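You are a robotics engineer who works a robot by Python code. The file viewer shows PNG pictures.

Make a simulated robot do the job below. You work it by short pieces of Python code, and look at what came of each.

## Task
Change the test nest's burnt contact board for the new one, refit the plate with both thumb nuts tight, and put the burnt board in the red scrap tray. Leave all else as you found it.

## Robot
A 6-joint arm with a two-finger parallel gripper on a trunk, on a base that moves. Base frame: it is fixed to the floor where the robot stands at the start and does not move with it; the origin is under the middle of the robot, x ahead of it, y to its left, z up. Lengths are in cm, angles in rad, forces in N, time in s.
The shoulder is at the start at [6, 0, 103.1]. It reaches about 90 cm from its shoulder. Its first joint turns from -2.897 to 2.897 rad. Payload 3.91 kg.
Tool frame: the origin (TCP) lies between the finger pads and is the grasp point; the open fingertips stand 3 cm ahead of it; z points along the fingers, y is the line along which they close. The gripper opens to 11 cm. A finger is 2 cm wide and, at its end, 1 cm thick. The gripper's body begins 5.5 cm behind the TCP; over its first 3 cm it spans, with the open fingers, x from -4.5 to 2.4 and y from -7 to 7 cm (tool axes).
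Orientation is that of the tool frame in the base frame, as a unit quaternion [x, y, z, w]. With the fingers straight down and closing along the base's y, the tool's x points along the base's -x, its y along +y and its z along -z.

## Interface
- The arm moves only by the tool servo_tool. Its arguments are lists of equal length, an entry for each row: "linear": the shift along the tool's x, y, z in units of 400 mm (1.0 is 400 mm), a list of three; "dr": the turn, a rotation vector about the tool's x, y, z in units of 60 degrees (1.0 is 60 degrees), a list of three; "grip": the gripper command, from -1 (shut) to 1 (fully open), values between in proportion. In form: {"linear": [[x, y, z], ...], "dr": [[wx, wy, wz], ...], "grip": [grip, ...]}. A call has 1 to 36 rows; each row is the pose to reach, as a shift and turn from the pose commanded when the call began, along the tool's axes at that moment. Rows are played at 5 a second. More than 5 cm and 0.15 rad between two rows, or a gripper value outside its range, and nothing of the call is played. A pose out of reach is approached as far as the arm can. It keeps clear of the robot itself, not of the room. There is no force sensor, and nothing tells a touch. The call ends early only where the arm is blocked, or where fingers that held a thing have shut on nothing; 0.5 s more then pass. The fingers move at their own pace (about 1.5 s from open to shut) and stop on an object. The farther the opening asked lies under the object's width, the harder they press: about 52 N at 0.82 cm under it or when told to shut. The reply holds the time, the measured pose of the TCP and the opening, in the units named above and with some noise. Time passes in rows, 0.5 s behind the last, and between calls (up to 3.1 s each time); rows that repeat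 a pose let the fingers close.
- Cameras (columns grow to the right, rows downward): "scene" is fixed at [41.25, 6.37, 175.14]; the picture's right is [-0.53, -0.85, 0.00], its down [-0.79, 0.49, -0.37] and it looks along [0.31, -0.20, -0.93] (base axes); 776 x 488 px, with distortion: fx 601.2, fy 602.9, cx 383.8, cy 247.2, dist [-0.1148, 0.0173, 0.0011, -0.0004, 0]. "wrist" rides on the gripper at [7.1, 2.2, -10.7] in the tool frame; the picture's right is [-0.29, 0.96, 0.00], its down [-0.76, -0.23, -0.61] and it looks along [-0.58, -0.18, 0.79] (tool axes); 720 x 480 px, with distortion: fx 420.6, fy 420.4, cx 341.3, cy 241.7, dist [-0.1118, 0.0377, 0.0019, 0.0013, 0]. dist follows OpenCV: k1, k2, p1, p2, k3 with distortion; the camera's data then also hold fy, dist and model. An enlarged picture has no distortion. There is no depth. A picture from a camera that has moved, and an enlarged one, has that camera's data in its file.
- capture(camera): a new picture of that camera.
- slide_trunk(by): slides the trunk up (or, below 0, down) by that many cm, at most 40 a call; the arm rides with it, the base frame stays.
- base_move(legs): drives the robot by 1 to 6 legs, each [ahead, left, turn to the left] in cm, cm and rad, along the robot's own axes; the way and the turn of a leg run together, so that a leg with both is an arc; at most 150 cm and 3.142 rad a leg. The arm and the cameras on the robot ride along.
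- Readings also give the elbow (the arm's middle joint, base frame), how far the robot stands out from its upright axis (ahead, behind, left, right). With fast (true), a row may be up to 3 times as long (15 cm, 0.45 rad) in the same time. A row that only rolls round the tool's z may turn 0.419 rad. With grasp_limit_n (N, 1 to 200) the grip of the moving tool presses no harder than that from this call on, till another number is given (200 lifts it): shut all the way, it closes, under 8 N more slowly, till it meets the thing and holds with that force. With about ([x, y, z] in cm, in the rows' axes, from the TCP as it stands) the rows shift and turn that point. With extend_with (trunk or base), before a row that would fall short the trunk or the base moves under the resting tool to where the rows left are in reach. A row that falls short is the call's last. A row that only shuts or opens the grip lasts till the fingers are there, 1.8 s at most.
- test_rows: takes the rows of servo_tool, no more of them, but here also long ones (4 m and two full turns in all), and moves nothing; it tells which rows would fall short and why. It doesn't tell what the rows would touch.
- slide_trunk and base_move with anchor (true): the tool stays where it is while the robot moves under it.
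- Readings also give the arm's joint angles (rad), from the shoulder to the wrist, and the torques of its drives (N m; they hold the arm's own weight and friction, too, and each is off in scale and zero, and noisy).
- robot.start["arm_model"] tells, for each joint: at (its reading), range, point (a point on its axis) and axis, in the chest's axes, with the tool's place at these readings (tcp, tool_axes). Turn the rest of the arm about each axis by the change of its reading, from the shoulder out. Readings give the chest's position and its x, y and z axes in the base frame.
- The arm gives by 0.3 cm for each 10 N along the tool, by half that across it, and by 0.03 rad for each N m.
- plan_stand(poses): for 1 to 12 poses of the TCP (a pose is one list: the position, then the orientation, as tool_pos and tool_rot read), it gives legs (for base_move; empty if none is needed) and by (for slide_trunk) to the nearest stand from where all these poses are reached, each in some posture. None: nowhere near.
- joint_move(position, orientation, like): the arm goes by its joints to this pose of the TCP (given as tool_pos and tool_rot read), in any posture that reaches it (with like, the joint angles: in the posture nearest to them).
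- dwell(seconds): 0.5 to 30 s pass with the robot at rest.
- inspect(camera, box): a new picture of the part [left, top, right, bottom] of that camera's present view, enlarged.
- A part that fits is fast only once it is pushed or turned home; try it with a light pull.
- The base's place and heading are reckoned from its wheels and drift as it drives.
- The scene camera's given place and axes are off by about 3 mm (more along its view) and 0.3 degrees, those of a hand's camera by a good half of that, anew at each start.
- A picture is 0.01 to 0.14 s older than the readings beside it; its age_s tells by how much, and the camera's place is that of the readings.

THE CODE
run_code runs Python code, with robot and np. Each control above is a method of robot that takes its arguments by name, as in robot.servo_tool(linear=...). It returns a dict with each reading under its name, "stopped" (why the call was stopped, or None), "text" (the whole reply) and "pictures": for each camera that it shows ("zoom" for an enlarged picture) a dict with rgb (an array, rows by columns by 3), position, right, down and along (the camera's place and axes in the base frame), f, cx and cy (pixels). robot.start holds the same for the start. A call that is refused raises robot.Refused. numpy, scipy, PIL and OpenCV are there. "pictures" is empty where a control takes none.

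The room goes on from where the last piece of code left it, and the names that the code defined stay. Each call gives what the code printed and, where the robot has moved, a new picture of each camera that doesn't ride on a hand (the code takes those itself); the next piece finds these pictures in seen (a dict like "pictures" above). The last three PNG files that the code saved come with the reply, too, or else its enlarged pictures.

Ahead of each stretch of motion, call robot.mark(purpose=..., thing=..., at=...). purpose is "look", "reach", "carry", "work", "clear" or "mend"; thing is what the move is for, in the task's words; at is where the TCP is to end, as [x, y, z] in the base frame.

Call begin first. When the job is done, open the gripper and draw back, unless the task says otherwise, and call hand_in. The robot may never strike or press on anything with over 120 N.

Request:
begin()

```text
The code runs in /workdir/runs/start0.
t: 0.0
tool_pos: [24.09, -36.44, 100.0]
tool_rot: [-0.001, 1.0, 0.001, -0.001]
grip_width: 11.0
joint angles: [1.112, 0.405, 0.0, 1.609, 0.0, 1.127, -1.112]
joint torques: [-0.56, -13.49, 0.76, -6.05, 0.04, 0.06, -0.03]
elbow: [10.9, -10.19, 138.0]
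trunk travel left (down, up): [-47.1, 11.9]
robot x, y, heading: [-0.2, 0.11, -0.001]
stands out: [29.6, 29.6, 29.6, 43.5]
chest position: [-0.03, 0.04, 103.0]
chest axes: [[1.0, 0.0, -0.0001], [0.0, 1.0, 0.0003], [0.0001, -0.0003, 1.0]]
at 0 s; pictures: scene
```

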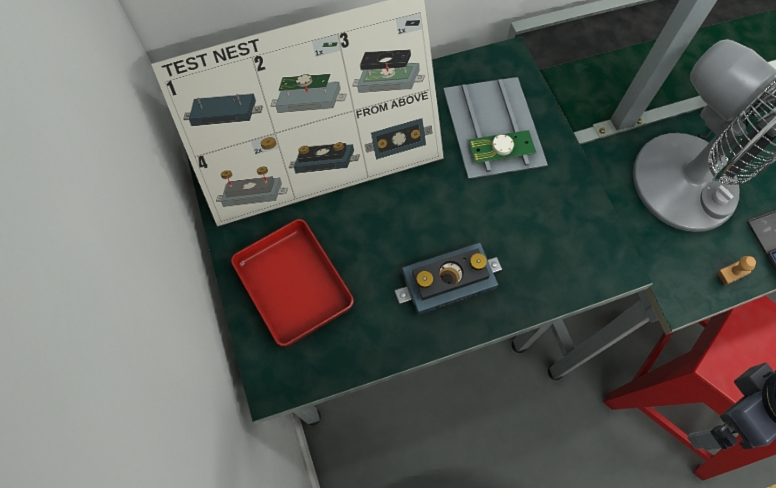

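```python
from PIL import Image
print({k:v for k,v in robot.start.items() if k not in('pictures',)})
p=robot.start['pictures']['scene']
print({k:v for k,v in p.items() if k!='rgb'})
r1=robot.inspect(camera='scene',box=[140,0,460,230])
r2=robot.inspect(camera='scene',box=[385,230,515,325])
r3=robot.inspect(camera='scene',box=[435,70,565,190])
for i,r in enumerate([r1,r2,r3]):
    z=r['pictures']['zoom']; print({k:v for k,v in z.items() if k!='rgb'}, z['rgb'].shape)
```

```text
{'stopped': None, 'text': 't: 0.0\ntool_pos: [24.09, -36.44, 100.0]\ntool_rot: [-0.001, 1.0, 0.001, -0.001]\ngrip_width: 11.0\njoint angles: [1.112, 0.405, 0.0, 1.609, 0.0, 1.127, -1.112]\njoint torques: [-0.56, -13.49, 0.76, -6.05, 0.04, 0.06, -0.03]\nelbow: [10.9, -10.19, 138.0]\ntrunk travel left (down, up): [-47.1, 11.9]\nrobot x, y, heading: [-0.2, 0.11, -0.001]\nstands out: [29.6, 29.6, 29.6, 43.5]\nchest position: [-0.03, 0.04, 103.0]\nchest axes: [[1.0, 0.0, -0.0001], [0.0, 1.0, 0.0003], [0.0001, -0.0003, 1.0]]', 't': 0.0, 'tool_pos': [24.09, -36.44, 100.0], 'tool_rot': [-0.001, 1.0, 0.001, -0.001], 'grip_width': 11.0, 'joint angles': [1.112, 0.405, 0.0, 1.609, 0.0, 1.127, -1.112], 'joint torques': [-0.56, -13.49, 0.76, -6.05, 0.04, 0.06, -0.03], 'elbow': [10.9, -10.19, 138.0], 'trunk travel left (down, up)': [-47.1, 11.9], 'robot x, y, heading': [-0.2, 0.11, -0.001], 'stands out': [29.6, 29.6, 29.6, 43.5], 'chest position': [-0.03, 0.04, 103.0], 'chest axes': [[1.0, 0.0, -0.0001], [0.0, 1.0, 0.0003], [0.0001, -0.0003, 1.0]], 'arm_model': {'at': [1.11108, 0.40561, 0.0, 1.60867, 0.0, 1.12713, -1.11108], 'range': [[-2.86234, 2.86234], [-1.46608, 2.05949], [0.0, 0.0], [0.03491, 2.6529], [-2.86234, 2.86234], [-2.00713, 2.00713], [-3.00197, 3.00197]], 'point': [[5.99, 0.03, -16.55], [5.99, 0.03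, 0.02], [7.9, -3.82, 10.05], [11.14, -10.36, 34.65], [14.87, -17.91, 27.33], [24.03, -36.41, 17.53], [24.03, -36.41, 10.53]], 'axis': [[0.0001, -0.0003, -1.0], [0.8962, 0.4437, -0.0001], [0.0, 0.0, 0.0], [0.8962, 0.4437, -0.0001], [0.4008, -0.8096, -0.4289], [0.8961, 0.4438, -0.0001], [0.0, -0.0004, -1.0]], 'slides': [False, False, False, False, False, False, False], 'tcp': [24.03, -36.41, -2.97], 'tool_axes': [[-1.0, -0.0001, 0.0], [-0.0001, 1.0, -0.0004], [0.0, -0.0004, -1.0]]}}
{'position': array([ 41.25,   6.37, 175.14]), 'right': array([-0.5283, -0.8491,  0.    ]), 'down': array([-0.789 ,  0.4909, -0.3694]), 'along': array([ 0.3136, -0.1951, -0.9293]), 'f': 601.2, 'cx': 383.8, 'cy': 247.2, 'fy': 602.9, 'dist': array([-0.1148,  0.0173,  0.0011, -0.0004,  0.    ]), 'model': 'radial', 'age_s': 0.06}
{'position': array([ 41.25,   6.37, 175.14]), 'right': array([-0.5283, -0.8491,  0.    ]), 'down': array([-0.789 ,  0.4909, -0.3694]), 'along': array([ 0.3136, -0.1951, -0.9293]), 'f': 1222.3, 'cx': 566.6, 'cy': 522.3, 'age_s': 0.06} (487, 776, 3)
{'position': array([ 41.25,   6.37, 175.14]), 'right': array([-0.5283, -0.8491,  0.    ]), 'down': array([-0.789 ,  0.4909, -0.3694]), 'along': array([ 0.3136, -0.1951, -0.9293]), 'f': 3072.6, 'cx': 47.0, 'cy': 88.3, 'age_s': 0.06} (487, 776, 3)
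{'position': array([ 41.25,   6.37, 175.14]), 'right': array([-0.5283, -0.8491,  0.    ]), 'down': array([-0.789 ,  0.4909, -0.3694]), 'along': array([ 0.3136, -0.1951, -0.9293]), 'f': 2371.6, 'cx': -78.6, 'cy': 712.8, 'age_s': 0.06} (487, 776, 3)
at 0 s; pictures: 002_zoom.png, 003_zoom.png, 004_zoom.png
```

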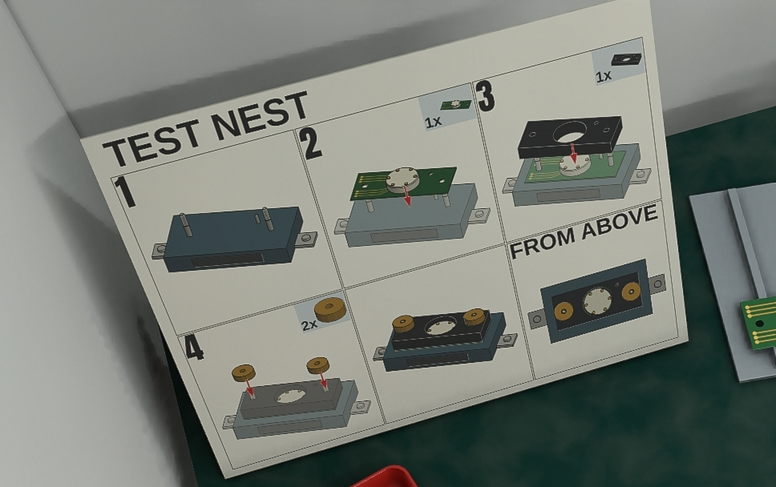

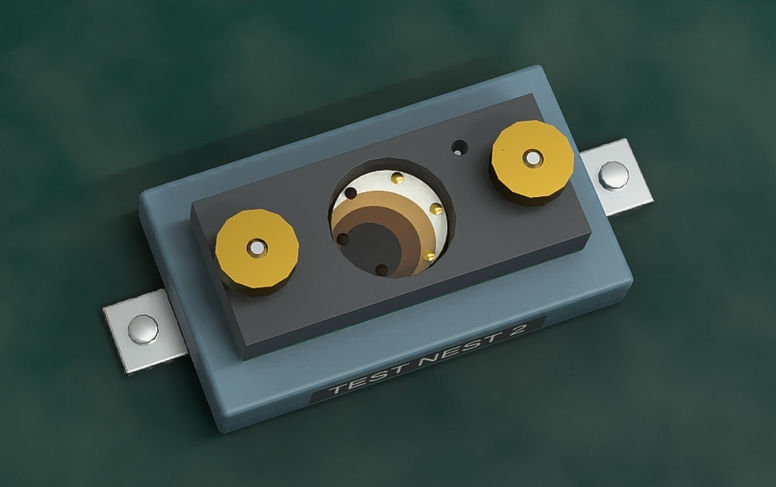

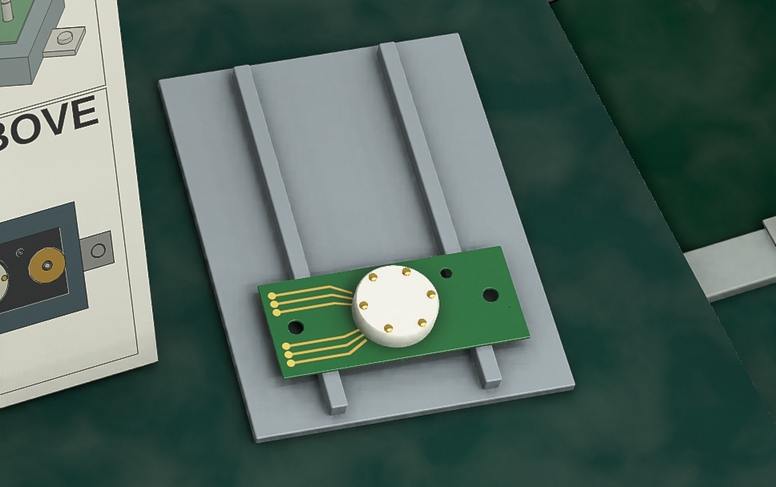

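```python
r1=robot.inspect(camera='scene',box=[170,60,350,140])
r2=robot.inspect(camera='scene',box=[320,20,445,170])
r3=robot.inspect(camera='scene',box=[200,125,380,220])
```

```text
at 0 s; pictures: 005_zoom.png, 006_zoom.png, 007_zoom.png
```

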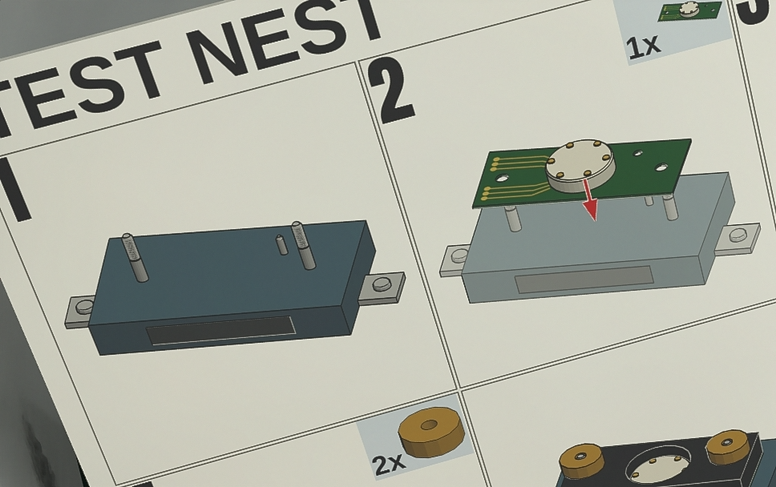

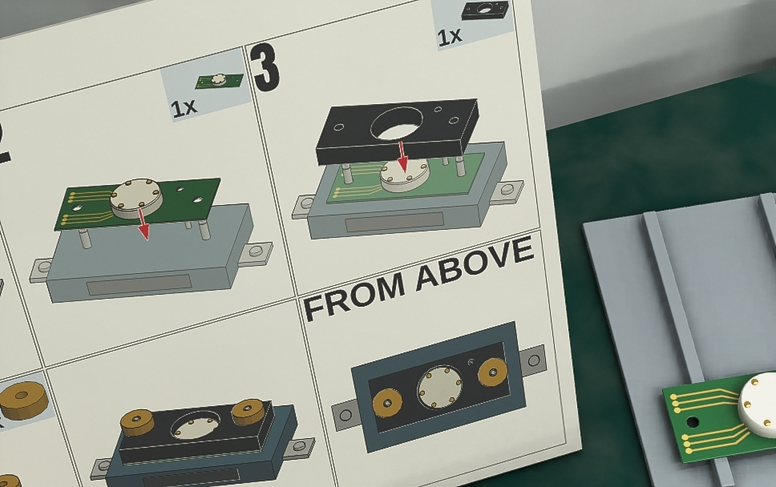

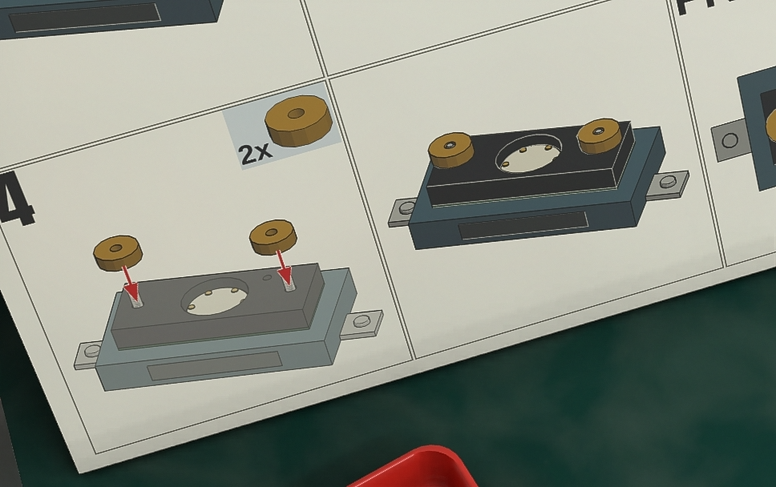

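```python
w=robot.capture(camera='wrist')
pw=w['pictures']['wrist']; print({k:v for k,v in pw.items() if k!='rgb'})
Image.fromarray(pw['rgb']).save('w0.png')
s=robot.capture(camera='scene')['pictures']['scene']
Image.fromarray(s['rgb']).resize((1552,976),Image.LANCZOS).save('s0.png')
```

```text
{'position': array([ 16.91, -34.35, 110.63]), 'right': array([ 2.910e-01,  9.567e-01, -5.000e-04]), 'down': array([ 0.761 , -0.2311,  0.6062]), 'along': array([ 0.5798, -0.1767, -0.7954]), 'f': 420.6, 'cx': 341.3, 'cy': 241.7, 'fy': 420.4, 'dist': array([-0.1118,  0.0377,  0.0019,  0.0013,  0.    ]), 'model': 'radial', 'age_s': 0.041}
at 0 s; pictures: w0.png, s0.png
```

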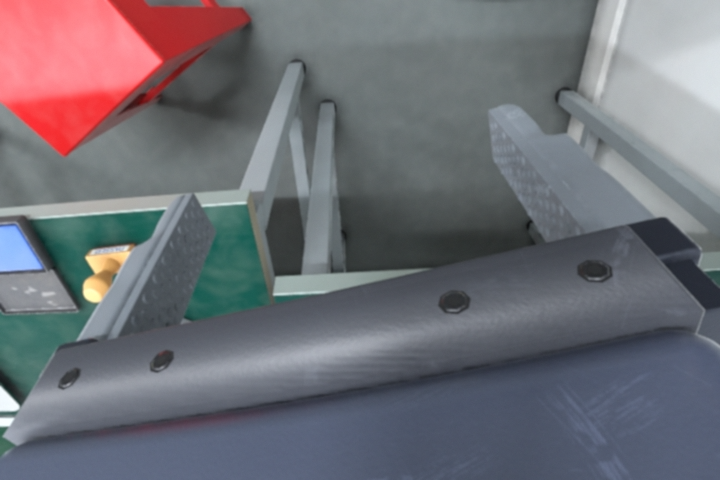

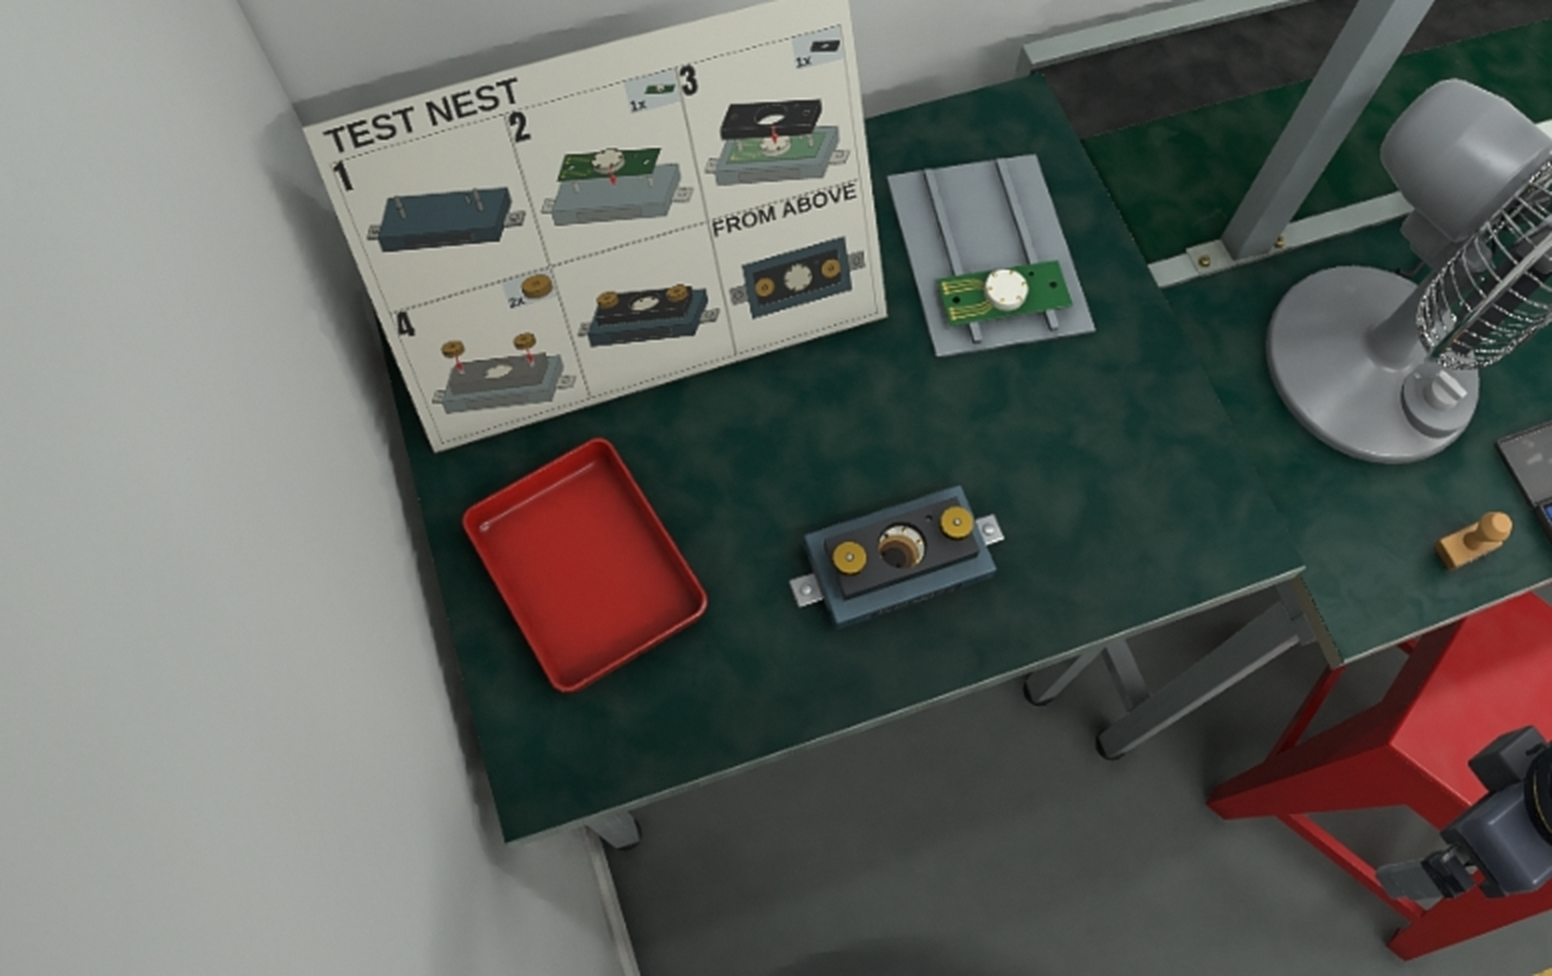

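```python
import cv2
from scipy.spatial.transform import Rotation as Rot
np.set_printoptions(precision=3,suppress=True,linewidth=150)
def Kof(p): return np.array([[p['f'],0,p['cx']],[0,p.get('fy',p['f']),p['cy']],[0,0,1.]])
def Rof(p): return np.array([p['right'],p['down'],p['along']]).T
def ray(p,uv):
    d=np.array(p.get('dist',np.zeros(5)),float)
    n=cv2.undistortPointsIter(np.array([[uv]],float),Kof(p),d,None,None,(3,50,1e-9))[0,0]
    v=Rof(p)@np.array([n[0],n[1],1.]); return np.array(p['position'],float), v/np.linalg.norm(v)
def onz(p,uv,z):
    o,v=ray(p,uv); return o+v*(z-o[2])/v[2]
def proj(p,X):
    X=np.atleast_2d(np.array(X,float)); Xc=(X-np.array(p['position']))@Rof(p)
    uv,_=cv2.projectPoints(Xc,np.zeros(3),np.zeros(3),Kof(p),np.array(p.get('dist',np.zeros(5)),float))
    return uv[:,0]
def tri(obs):
    A=np.zeros((3,3));b=np.zeros(3);rs=[]
    for p,uv in obs:
        o,v=ray(p,uv);M=np.eye(3)-np.outer(v,v);A+=M;b+=M@o;rs.append((o,M))
    X=np.linalg.solve(A,b); return X,[round(float(np.linalg.norm(M@(X-o))),3) for o,M in rs]
S0=s;W0=pw
za=robot.inspect(camera='wrist',box=[200,160,380,320])['pictures']['zoom']
zb=robot.inspect(camera='scene',box=[610,250,776,350])['pictures']['zoom']
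zc=robot.inspect(camera='wrist',box=[0,190,200,330])['pictures']['zoom']
```

```text
at 0 s; pictures: 010_zoom.png, 011_zoom.png, 012_zoom.png
```

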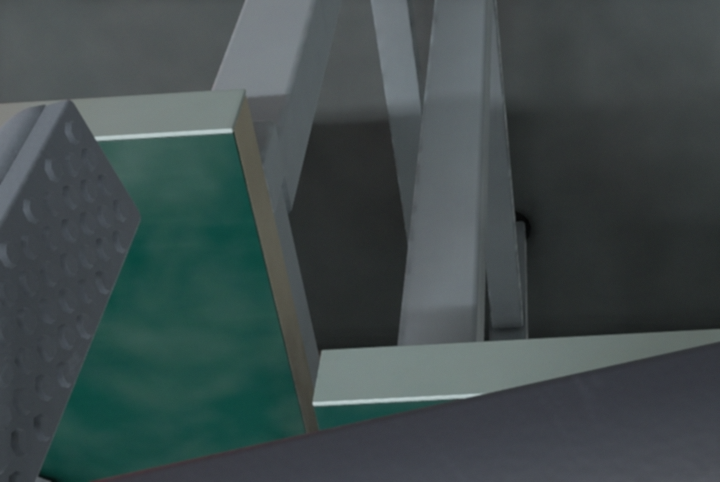

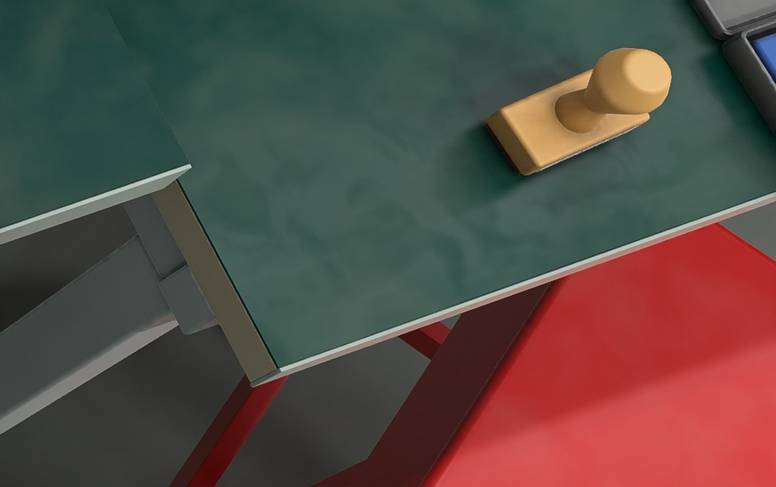

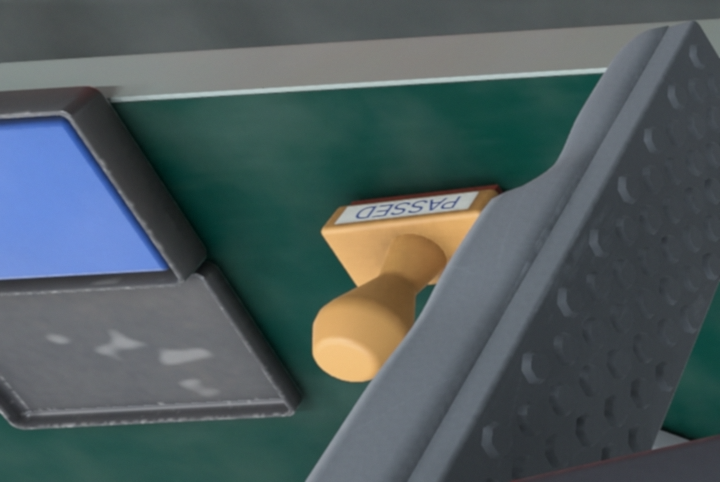

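```python
print(tri([(za,(233,132)),(zb,(279,369))]))
print(tri([(za,(313,404)),(zb,(190,165))]))
print(tri([(zc,(344,357)),(zb,(646,71))]))
ZT=tri([(za,(313,404)),(zb,(190,165))])[0][2]
for n,uv in dict(tblFL=(253,420),tblFR=(651,285),tblBR=(520,37),tray=(292,283),tray1=(232,260),tray2=(302,219),tray3=(354,301),tray4=(283,346),sheetL=(218,225),sheetR=(443,158),rack1=(445,88),rack2=(517,77),rack3=(547,165),rack4=(469,178),fan=(686,182),tabL=(403,295),tabR=(494,265)).items():
    print(n,onz(S0,uv,ZT))
N0=robot.inspect(camera='scene',box=[390,235,510,320])['pictures']['zoom']
B0=robot.inspect(camera='scene',box=[455,115,555,185])['pictures']['zoom']
```

```text
(array([ 35.313, -49.544,  75.038]), [0.362, 0.362])
(array([ 43.641, -49.46 ,  79.877]), [0.327, 0.327])
(array([ 36.946, -66.035,  81.905]), [0.242, 0.242])
tblFL [59.711 18.766 79.877]
tblFR [ 43.506 -48.644  79.877]
tblBR [ 97.678 -61.302  79.877]
tray [76.052  2.778 79.877]
tray1 [85.074  9.549 79.877]
tray2 [85.4   -4.319 79.877]
tray3 [67.914 -4.434 79.877]
tray4 [67.484  9.157 79.877]
sheetL [92.23   8.746 79.877]
sheetR [ 82.496 -31.979  79.877]
rack1 [ 95.119 -41.036  79.877]
rack2 [ 89.972 -54.628  79.877]
rack3 [ 71.339 -47.424  79.877]
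rack4 [ 76.637 -33.655  79.877]
fan [ 54.947 -67.76   79.877]
tabL [ 64.517 -11.845  79.877]
tabR [ 60.805 -27.759  79.877]
at 0 s; pictures: 013_zoom.png, 014_zoom.png
```

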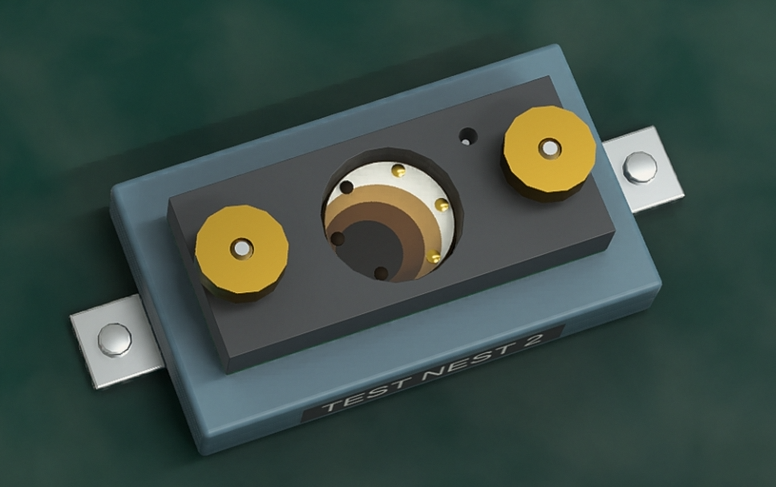

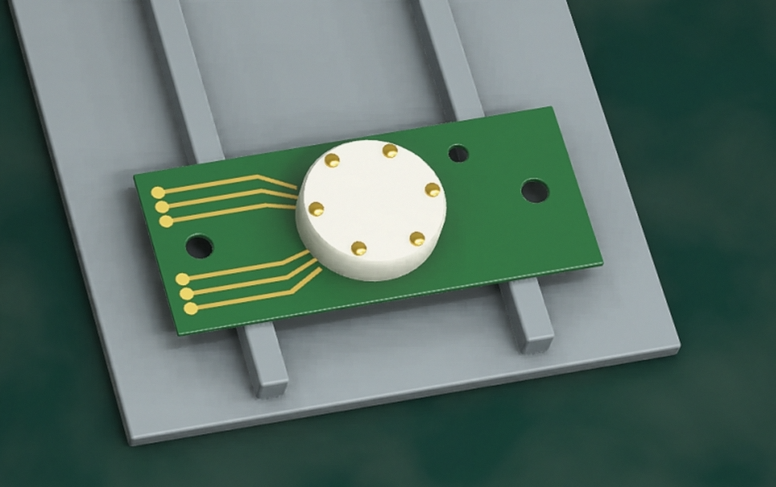

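```python
print('stool foot',onz(S0,(607,402),0),onz(W0,(247,17),0))
print('stool top corner',tri([(S0,(697,372)),(W0,(66,156))]))
print('legs',onz(S0,(520,347),0),onz(S0,(557,374),0),onz(S0,(312,420),0))
for z in (95,105,115): print('fan',z,onz(S0,(712,165),z),onz(S0,(695,70),z))
ZT=80
for z in (84,85,86):
    a=onz(N0,(241.5,247.5),z);b=onz(N0,(549.5,148),z);print(z,a,b,np.linalg.norm(a-b),np.degrees(np.arctan2(*(a-b)[[1,0]])))
for z in (81,82):
    a=onz(B0,(199.5,246),z);b=onz(B0,(535,190),z);print(z,a,b,np.linalg.norm(a-b),np.degrees(np.arctan2(*(a-b)[[1,0]])))
    print([onz(B0,uv,z) for uv in [(134,175),(552,106),(603,263),(178,333)]])
def Rdown(yaw): return Rot.from_euler('z',yaw)*Rot.from_quat([0,1,0,0])
poses=[[62,-18,88,*Rdown(-0.23).as_quat()],[77,-41.5,85,*Rdown(-0.37).as_quat()],[77,-41.5,98,*Rdown(-0.37).as_quat()],[76,3,86,*Rdown(0).as_quat()]]
print(robot.plan_stand(poses=poses))
```

```text
stool foot [ 25.115 -60.016   0.   ] [ 25.529 -60.879   0.   ]
stool top corner (array([ 25.07 , -47.015,  87.837]), [6.248, 6.248])
legs [ 52.051 -47.936   0.   ] [ 39.663 -52.469   0.   ] [66.417 14.729  0.   ]
fan 95 [ 52.753 -61.893  95.   ] [ 67.819 -72.767  95.   ]
fan 105 [ 51.318 -53.375 105.   ] [ 64.504 -62.892 105.   ]
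fan 115 [ 49.882 -44.857 115.   ] [ 61.189 -53.017 115.   ]
84 [ 64.005 -15.508  84.   ] [ 61.881 -24.545  84.   ] 9.283446188936114 76.7713103552148
85 [ 63.756 -15.268  85.   ] [ 61.654 -24.206  85.   ] 9.18158700318962 76.77131035521481
86 [ 63.506 -15.028  86.   ] [ 61.428 -23.867  86.   ] 9.079727817443121 76.77131035521481
81 [ 80.077 -37.93   81.   ] [ 76.755 -46.521  81.   ] 9.2109254418784 68.86261598302659
[array([ 82.787, -37.705,  81.   ]), array([ 78.612, -48.489,  81.   ]), array([ 74.011, -46.7  ,  81.   ]), array([ 78.223, -35.931,  81.   ])]
82 [ 79.664 -37.46   82.   ] [ 76.378 -45.96   82.   ] 9.113082596734163 68.86261598302663
[array([ 82.346, -37.237,  82.   ]), array([ 78.215, -47.906,  82.   ]), array([ 73.663, -46.136,  82.   ]), array([ 77.83 , -35.481,  82.   ])]
{'stopped': None, 'text': 'legs: [[30.0, -7.5, 0.0]]\nby: 0.0', 'legs': [[30.0, -7.5, 0.0]], 'by': 0.0, 'pictures': {}}
at 0 s; pictures: scene
```

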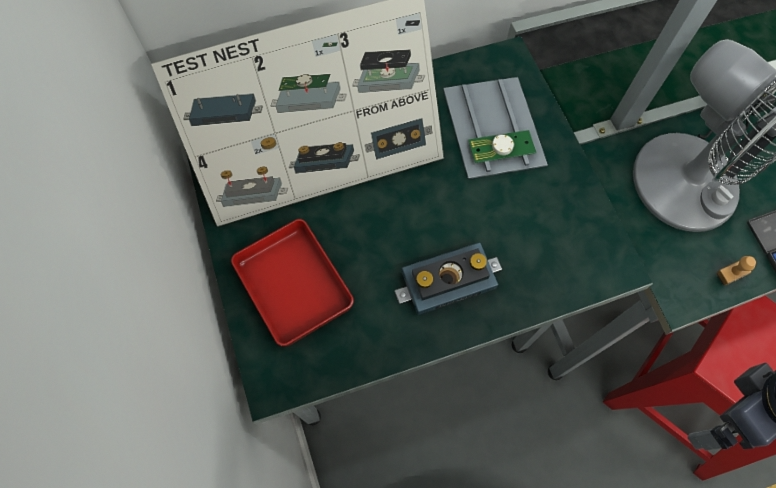

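```python
from scipy.optimize import least_squares
AM=robot.start['arm_model']
def fk(q):
    R=np.eye(3);t=np.zeros(3);pts=[]
    for i in range(7):
        ax=np.array(AM['axis'][i]);pt=np.array(AM['point'][i])
        pts.append(R@pt+t)
        if np.linalg.norm(ax)<.5: continue
        Ri=Rot.from_rotvec(ax/np.linalg.norm(ax)*(q[i]-AM['at'][i])).as_matrix()
        t=R@(pt-Ri@pt)+t;R=R@Ri
    return R@np.array(AM['tcp'])+t, R@np.array(AM['tool_axes']).T, np.array(pts)
idx=[0,1,3,4,5,6]
def ik(P,Rt,chest,head=0,q0=None):
    Rc=Rot.from_euler('z',head).as_matrix()
    Pl=Rc.T@(np.array(P)-np.array(chest));Rl=Rc.T@Rt.as_matrix()
    if q0 is None: q0=np.array([0.3,0.6,0,1.3,0,1.2,0])
    def full(x): q=np.zeros(7);q[idx]=x;return q
    def f(x):
        p,R,_=fk(full(x));return np.r_[p-Pl,30*Rot.from_matrix(R@Rl.T).as_rotvec()]
    rg=np.array(AM['range'])[idx]
    r=least_squares(f,np.array(q0)[idx],bounds=(rg[:,0],rg[:,1]))
    return full(r.x),np.linalg.norm(r.fun)
for ch in ([17,-11,103],[19,-11,103],[19,-11,110],[30,-7.5,103]):
    print(ch)
    for P in poses:
        print(P[:3],ik(P[:3],Rot.from_quat(P[3:]),ch))
for P in poses: print(robot.plan_stand(poses=[P])['text'])
```

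```text
[17, -11, 103]
[62, -18, 88] (array([0.179, 0.607, 0.   , 1.761, 0.001, 0.774, 0.051]), np.float64(1.2475975839364623e-10))
[77, -41.5, 85] (array([ 0.515,  1.147,  0.   ,  0.803,  0.   ,  1.192, -0.145]), np.float64(1.2105997063101562e-14))
[77, -41.5, 98] (array([ 0.515,  0.999,  0.   ,  0.683,  0.   ,  1.459, -0.145]), np.float64(2.0625004046984906e-14))
[76, 3, 86] (array([-0.258,  0.947,  0.   ,  1.176,  0.001,  1.018,  0.257]), np.float64(6.726391277830256e-13))
[19, -11, 103]
[62, -18, 88] (array([0.188, 0.571, 0.   , 1.827, 0.001, 0.743, 0.042]), np.float64(9.407394536433656e-15))
[77, -41.5, 85] (array([ 0.531,  1.098,  0.   ,  0.904,  0.   ,  1.14 , -0.161]), np.float64(1.2179508135086028e-14))
[77, -41.5, 98] (array([ 0.531,  0.941,  0.   ,  0.792,  0.   ,  1.408, -0.161]), np.float64(2.115749889521377e-11))
[76, 3, 86] (array([-0.267,  0.905,  0.   ,  1.262,  0.001,  0.974,  0.267]), np.float64(2.6382470050975157e-14))
[19, -11, 110]
[62, -18, 88] (array([0.188, 0.75 , 0.   , 1.84 , 0.001, 0.551, 0.042]), np.float64(2.5503766726880128e-14))
[77, -41.5, 85] (array([ 0.531,  1.217,  0.   ,  0.897,  0.   ,  1.027, -0.161]), np.float64(4.7008490128772664e-14))
[77, -41.5, 98] (array([ 0.531,  1.014,  0.   ,  0.873,  0.   ,  1.254, -0.161]), np.float64(9.299336872514145e-12))
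[76, 3, 86] (array([-0.267,  1.037,  0.   ,  1.262,  0.001,  0.842,  0.267]), np.float64(1.3950651902188268e-13))
[30, -7.5, 103]
[62, -18, 88] (array([ 0.385,  0.396,  0.   ,  2.135,  0.001,  0.61 , -0.155]), np.float64(4.701685521413234e-10))
[77, -41.5, 85] (array([ 0.693,  0.932,  0.   ,  1.247,  0.   ,  0.963, -0.323]), np.float64(1.0807134777360317e-14))
[77, -41.5, 98] (array([ 0.693,  0.741,  0.   ,  1.15 ,  0.   ,  1.251, -0.323]), np.float64(2.6109594928549598e-14))
[76, 3, 86] (array([-0.256,  0.683,  0.   ,  1.709,  0.001,  0.75 ,  0.255]), np.float64(2.4300169756542444e-14))
legs: [[7.5, -7.5, 0.0]]
by: 0.0
legs: [[22.5, -15.0, 0.0]]
by: 0.0
legs: [[30.0, -7.5, 0.0]]
by: 0.0
legs: [[15.0, -7.5, 0.0]]
by: 0.0
at 0 s; pictures: scene
```

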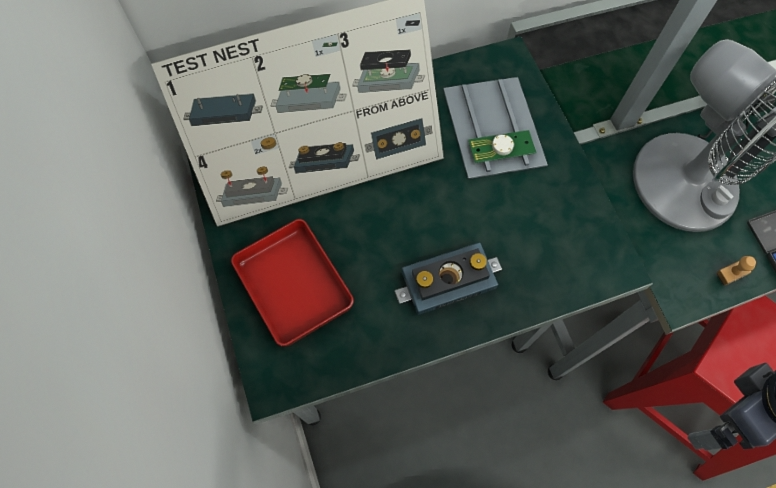

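```python
r=robot.capture(camera='wrist'); print([k for k in r], r['text'])
L=[]
for i in range(8):
    r=robot.capture(camera='wrist');p=r['pictures']['wrist'];L.append(np.r_[p['position'],p['right'],p['along']])
np.set_printoptions(precision=4)
print(np.array(L))
np.set_printoptions(precision=3)
print(robot.test_rows(linear=[[-20.6/40,32.2/40,0]],dr=[[0,0,0.8/(np.pi/3)]],grip=[0]))
```

```text
['stopped', 'text', 'taken', 'pictures'] taken
[[ 16.91   -34.35   110.63     0.291    0.9567  -0.0005   0.5798  -0.1767  -0.7954]
 [ 16.91   -34.35   110.63     0.291    0.9567  -0.0005   0.5798  -0.1767  -0.7954]
 [ 16.91   -34.35   110.63     0.291    0.9567  -0.0005   0.5798  -0.1767  -0.7954]
 [ 16.91   -34.35   110.63     0.291    0.9567  -0.0005   0.5798  -0.1767  -0.7954]
 [ 16.91   -34.35   110.63     0.291    0.9567  -0.0005   0.5798  -0.1767  -0.7954]
 [ 16.91   -34.35   110.63     0.291    0.9567  -0.0005   0.5798  -0.1767  -0.7954]
 [ 16.91   -34.35   110.63     0.291    0.9567  -0.0005   0.5798  -0.1767  -0.7954]
 [ 16.91   -34.35   110.63     0.291    0.9567  -0.0005   0.5798  -0.1767  -0.7954]]
{'stopped': None, 'text': 'every row is in reach', 'every row is in reach': '', 'pictures': {}}
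at 0 s; pictures: scene
```

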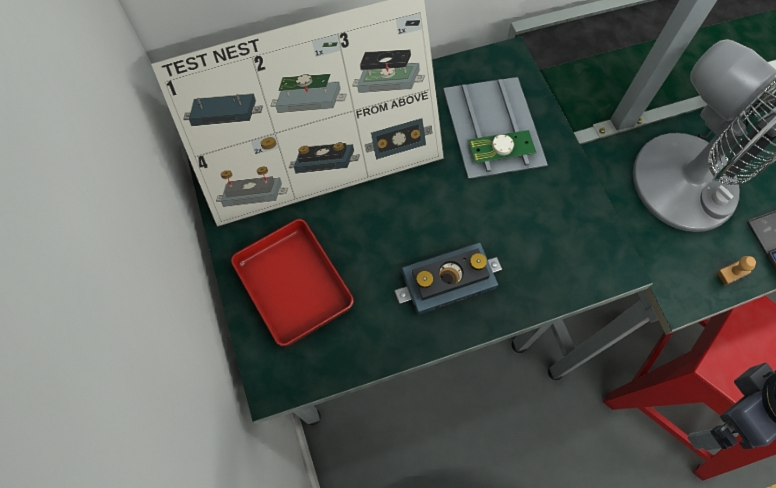

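```python
class St: pass
C=St(); C.P=np.array([24.04,-36.40,100.02]); C.R=Rdown(0); C.yaw=0.; C.w=11.; C.log=[]
def yaw_of(R,near=0):
    M=R.as_matrix(); y=np.arctan2(-M[1,0]-M[0,1],-M[0,0]+M[1,1]); return y+2*np.pi*np.round((near-y)/(2*np.pi))
def show(r):
    R=Rot.from_quat(r['tool_rot'])
    print('t',r['t'],'stop',r['stopped'],'pos',r['tool_pos'],'err',np.array(r['tool_pos'])-C.P,'yaw %.4f/%.4f'%(yaw_of(R,C.yaw),C.yaw),'z',R.as_matrix()[:2,2],'w',r['grip_width'],'\n   q',r['joint angles'],'tau',r['joint torques'],'chest',r['chest position'])
def play(rows,quiet=False,**kw):
    # rows: (pos,yaw,width) in the base frame
    lin=[];dr=[];g=[]
    for P,y,w in rows:
        lin.append((C.R.inv().apply(np.array(P)-C.P)/40).tolist())
        rv=(C.R.inv()*Rdown(y)).as_rotvec()
        if abs(y-C.yaw)>2.5: rv=np.array([0,0,-(y-C.yaw)])
        dr.append((rv/(np.pi/3)).tolist()); g.append(float(np.clip(w/5.5-1,-1,1)))
    r=robot.servo_tool(linear=lin,dr=dr,grip=g,**kw)
    C.P=np.array(rows[-1][0],float);C.R=C.R*Rot.from_rotvec(rv);C.yaw=rows[-1][1];C.w=rows[-1][2];C.r=r
    C.log.append((C.P.copy(),C.yaw,{k:v for k,v in r.items() if k!='pictures'}))
    if not quiet or r['stopped']: show(r)
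    if r['stopped']: print(r['text'])
    return r
def path(pts,yaw=None,w=None,step=3.5,astep=0.14,rad=3.0,ease=True,wspan=(0,1),yspan=(0,1),P0=None,y0=None,w0=None):
    # rounded polyline from the commanded pose through pts
    P0=C.P if P0 is None else np.array(P0,float); y0=C.yaw if y0 is None else y0; w0=C.w if w0 is None else w0
    yaw=y0 if yaw is None else yaw; w=w0 if w is None else w
    Q=[P0]+[np.array(p,float) for p in pts]; D=[Q[0]]
    for i in range(1,len(Q)-1):
        a,b,c=Q[i-1],Q[i],Q[i+1];la=np.linalg.norm(b-a);lc=np.linalg.norm(c-b)
        p0=b+(a-b)/la*min(rad,la/2);p1=b+(c-b)/lc*min(rad,lc/2)
        for t in np.linspace(0,1,12): D.append((1-t)**2*p0+2*t*(1-t)*b+t*t*p1)
    D.append(Q[-1]);D=np.array(D);sl=np.r_[0,np.cumsum(np.linalg.norm(np.diff(D,axis=0),axis=1)+1e-9)]
    for n in range(1,200):
        t=np.arange(n+1)/n; u=0.4*t+0.6*(0.5-0.5*np.cos(np.pi*t)) if ease else t
        PP=np.array([np.interp(u*sl[-1],sl,D[:,k]) for k in range(3)]).T
        uy=t if yspan==(0,1) else np.clip((u-yspan[0])/(yspan[1]-yspan[0]),0,1)
        Y=y0+(yaw-y0)*uy; Wd=w0+(w-w0)*np.clip((u-wspan[0])/(wspan[1]-wspan[0]),0,1)
        if np.linalg.norm(np.diff(PP,axis=0),axis=1).max()<=step and np.abs(np.diff(Y)).max()<=astep: break
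    return [(PP[i],Y[i],Wd[i]) for i in range(1,n+1)]
robot.mark(purpose='reach',thing='left thumb nut',at=[63.7,-15.2,100])
r=play(path([[44.7,-4.2,100]],yaw=-0.9,w=7))
r=robot.base_move(legs=[[19,-11,0]]); print(r['text'])
W1=robot.capture(camera='wrist')['pictures']['wrist'];Image.fromarray(W1['rgb']).save('w.png')
```

```text
t 4.1 stop None pos [44.84, -4.1, 100.14] err [0.14 0.1  0.14] yaw -0.8978/-0.9000 z [-0.004  0.002] w 7.01 
   q [0.108, 0.361, 0.0, 1.667, 0.003, 1.115, 0.787] tau [-0.45, -12.96, 0.75, -5.84, 0.08, 0.1, -0.05] chest [0.01, 0.01, 103.0]
t: 6.0
tool_pos: [64.09, -15.36, 100.12]
tool_rot: [0.434, 0.901, 0.0, -0.002]
grip_width: 7.01
joint angles: [0.11, 0.361, 0.0, 1.667, 0.003, 1.115, 0.785]
joint torques: [-0.58, -12.48, 0.69, -6.12, 0.07, 0.03, -0.03]
elbow: [35.52, -12.06, 138.63]
trunk travel left (down, up): [-47.1, 11.9]
robot x, y, heading: [19.48, -11.37, -0.003]
stands out: [50.6, 29.6, 29.6, 29.6]
chest position: [19.32, -11.04, 103.06]
chest axes: [[1.0, -0.001, -0.0006], [0.001, 1.0, -0.0003], [0.0006, 0.0003, 1.0]]
at 6 s; pictures: scene, w.png
```

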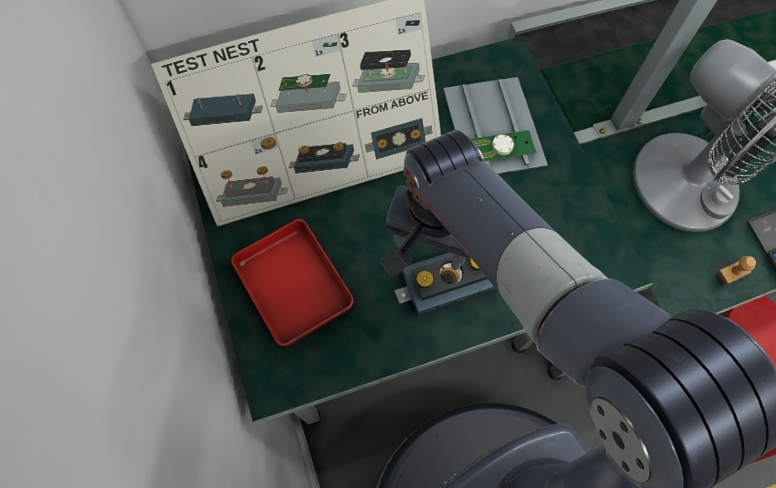

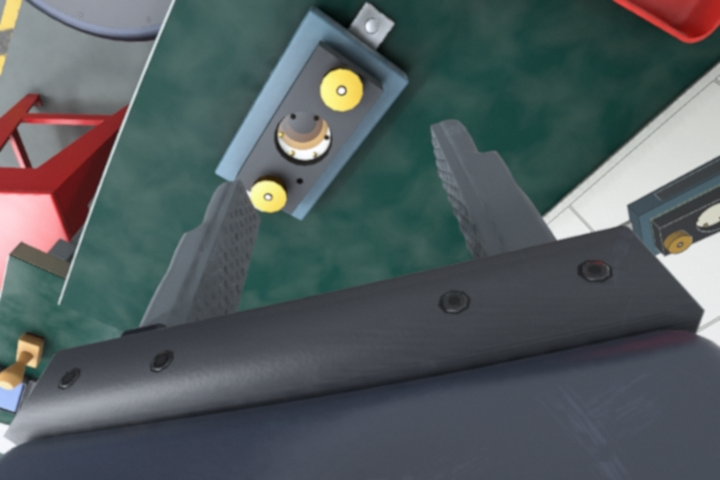

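```python
C.P=np.array([63.97,-15.44,100.0]); C.r=r
def zoom(X,half,cam='wrist',base=None):
    b=robot.capture(camera=cam)['pictures'][cam] if base is None else base
    H,Wd=b['rgb'].shape[:2]
    u,v=proj(b,X)[0] if len(X)==3 else X
    hw=half;hh=half*H/Wd
    u=np.clip(u,hw,Wd-hw);v=np.clip(v,hh,H-hh)
    z=robot.inspect(camera=cam,box=[int(round(x)) for x in (u-hw,v-hh,u+hw,v+hh)])['pictures']['zoom']
    z['tp']=np.array(C.r['tool_pos']);z['tq']=np.array(C.r['tool_rot']);z['cp']=C.P.copy();z['cy_']=C.yaw;z['q']=C.r['joint angles']
    return z
Z1=zoom((310,115),170)
print(tri([(N0,(241.5,247.5)),(W1,(341.5,90))]),tri([(N0,(549.5,148)),(W1,(267.5,196.5))]))
Z1a=zoom((341,90),60);Z1b=zoom((275,190),60)
```

```text
(array([ 64.224, -15.955,  83.726]), [0.391, 0.391]) (array([ 61.761, -24.112,  85.992]), [0.384, 0.384])
at 6 s; pictures: 038_zoom.png, 040_zoom.png, 042_zoom.png
```

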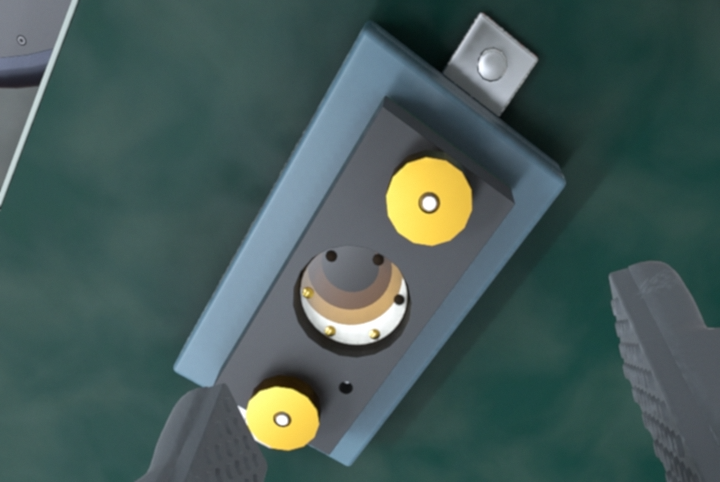

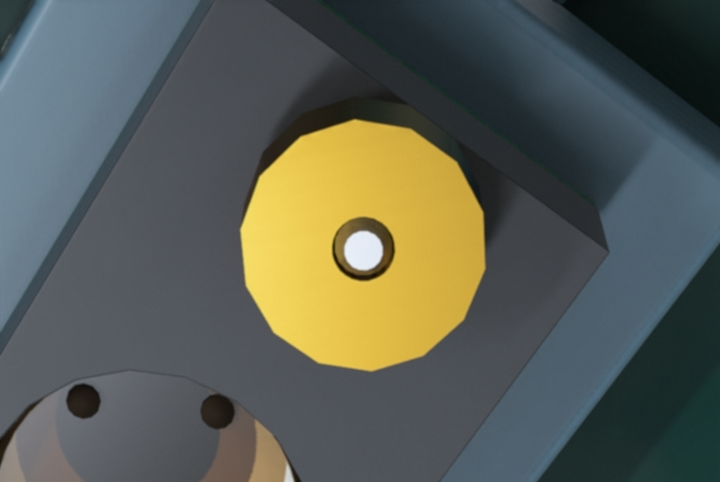

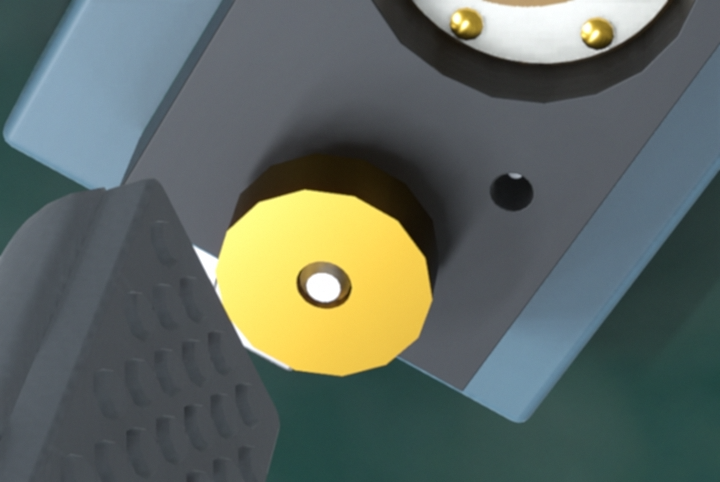

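```python
print(onz(Z1a,(363.5,250),85.2),onz(Z1b,(323.5,287),85.2))
robot.mark(purpose='reach',thing='left thumb nut',at=[63.7,-15.8,95])
r=play(path([[63.7,-15.8,95]],yaw=-1.95,w=6))
W2=robot.capture(camera='wrist')['pictures']['wrist']
Z2=zoom([62.7,-20,85],190,base=W2);Z2a=zoom([63.7,-15.8,85.2],70,base=W2);Z2b=zoom([61.7,-24.5,85.2],60,base=W2)
```

```text
[ 64.21  -15.962  85.2  ] [ 62.149 -24.941  85.2  ]
t 8.1 stop None pos [63.78, -15.7, 95.19] err [0.08 0.1  0.19] yaw -1.9478/-1.9500 z [-0.006  0.001] w 6.01 
   q [0.117, 0.44, 0.0, 1.735, 0.003, 0.97, 1.827] tau [-0.68, -13.76, 0.65, -5.45, 0.04, 0.04, -0.07] chest [19.31, -11.03, 103.06]
at 8 s; pictures: scene, 045_zoom.png, 046_zoom.png, 047_zoom.png
```

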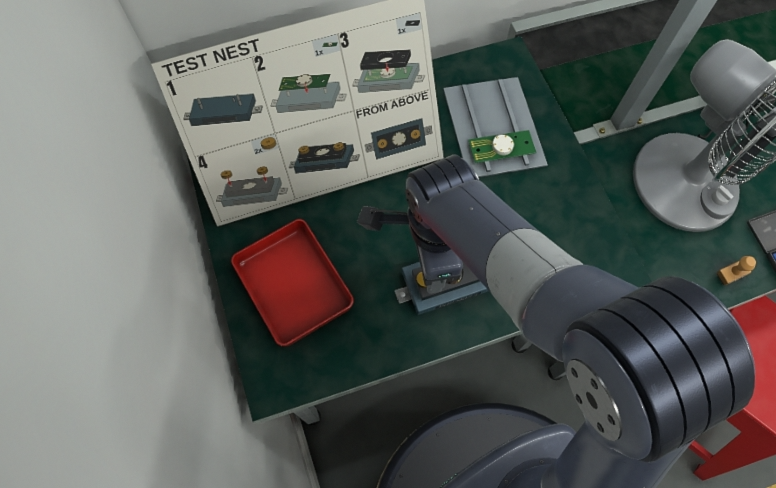

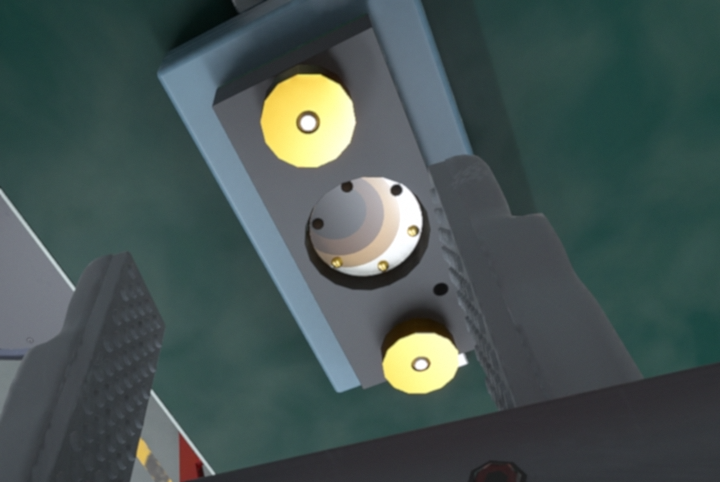

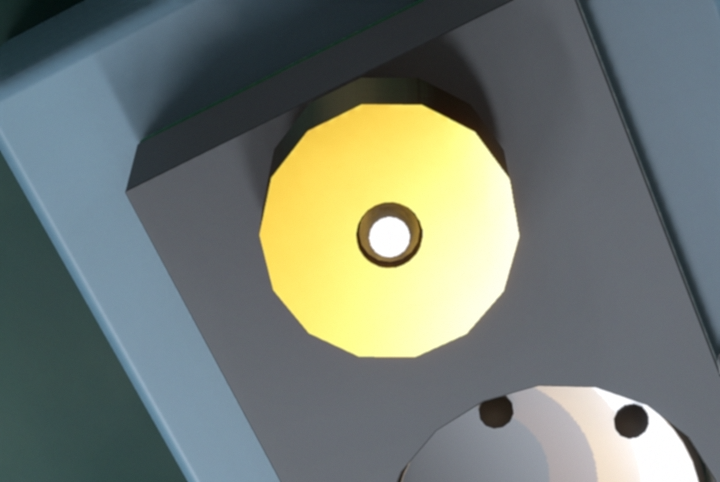

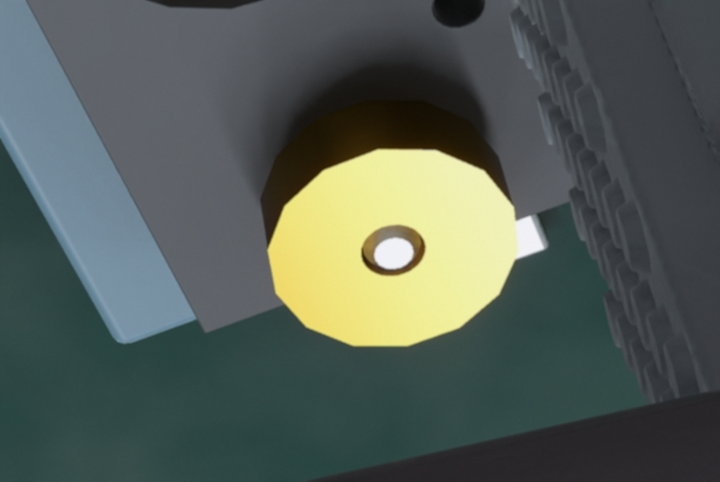

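```python
A=tri([(Z1a,(363.5,250)),(Z2a,(389.5,237))]);B=tri([(Z1b,(323.5,287)),(Z2b,(393.5,253))]);print(A,B)
robot.mark(purpose='reach',thing='left thumb nut',at=[A[0][0],A[0][1],91])
r=play(path([[A[0][0]-0.08,A[0][1]-0.1,91]],yaw=-3.0,w=5))
W3=robot.capture(camera='wrist')['pictures']['wrist']
Z3=zoom([62.7,-18,85],230,base=W3);Z3a=zoom(A[0],80,base=W3);Z3b=zoom(B[0],80,base=W3)
```

```text
(array([ 64.128, -15.742,  85.918]), [0.013, 0.013]) (array([ 62.117, -24.468,  85.859]), [0.045, 0.045])
t 10.1 stop None pos [64.1, -15.77, 91.06] err [0.052 0.072 0.06 ] yaw -2.9974/-3.0000 z [-0.006  0.004] w 4.93 
   q [0.119, 0.531, 0.0, 1.761, 0.002, 0.857, 2.876] tau [-0.72, -14.55, 0.7, -4.88, 0.03, -0.01, -0.08] chest [19.32, -11.03, 103.06]
at 10 s; pictures: scene, 051_zoom.png, 052_zoom.png, 053_zoom.png
```

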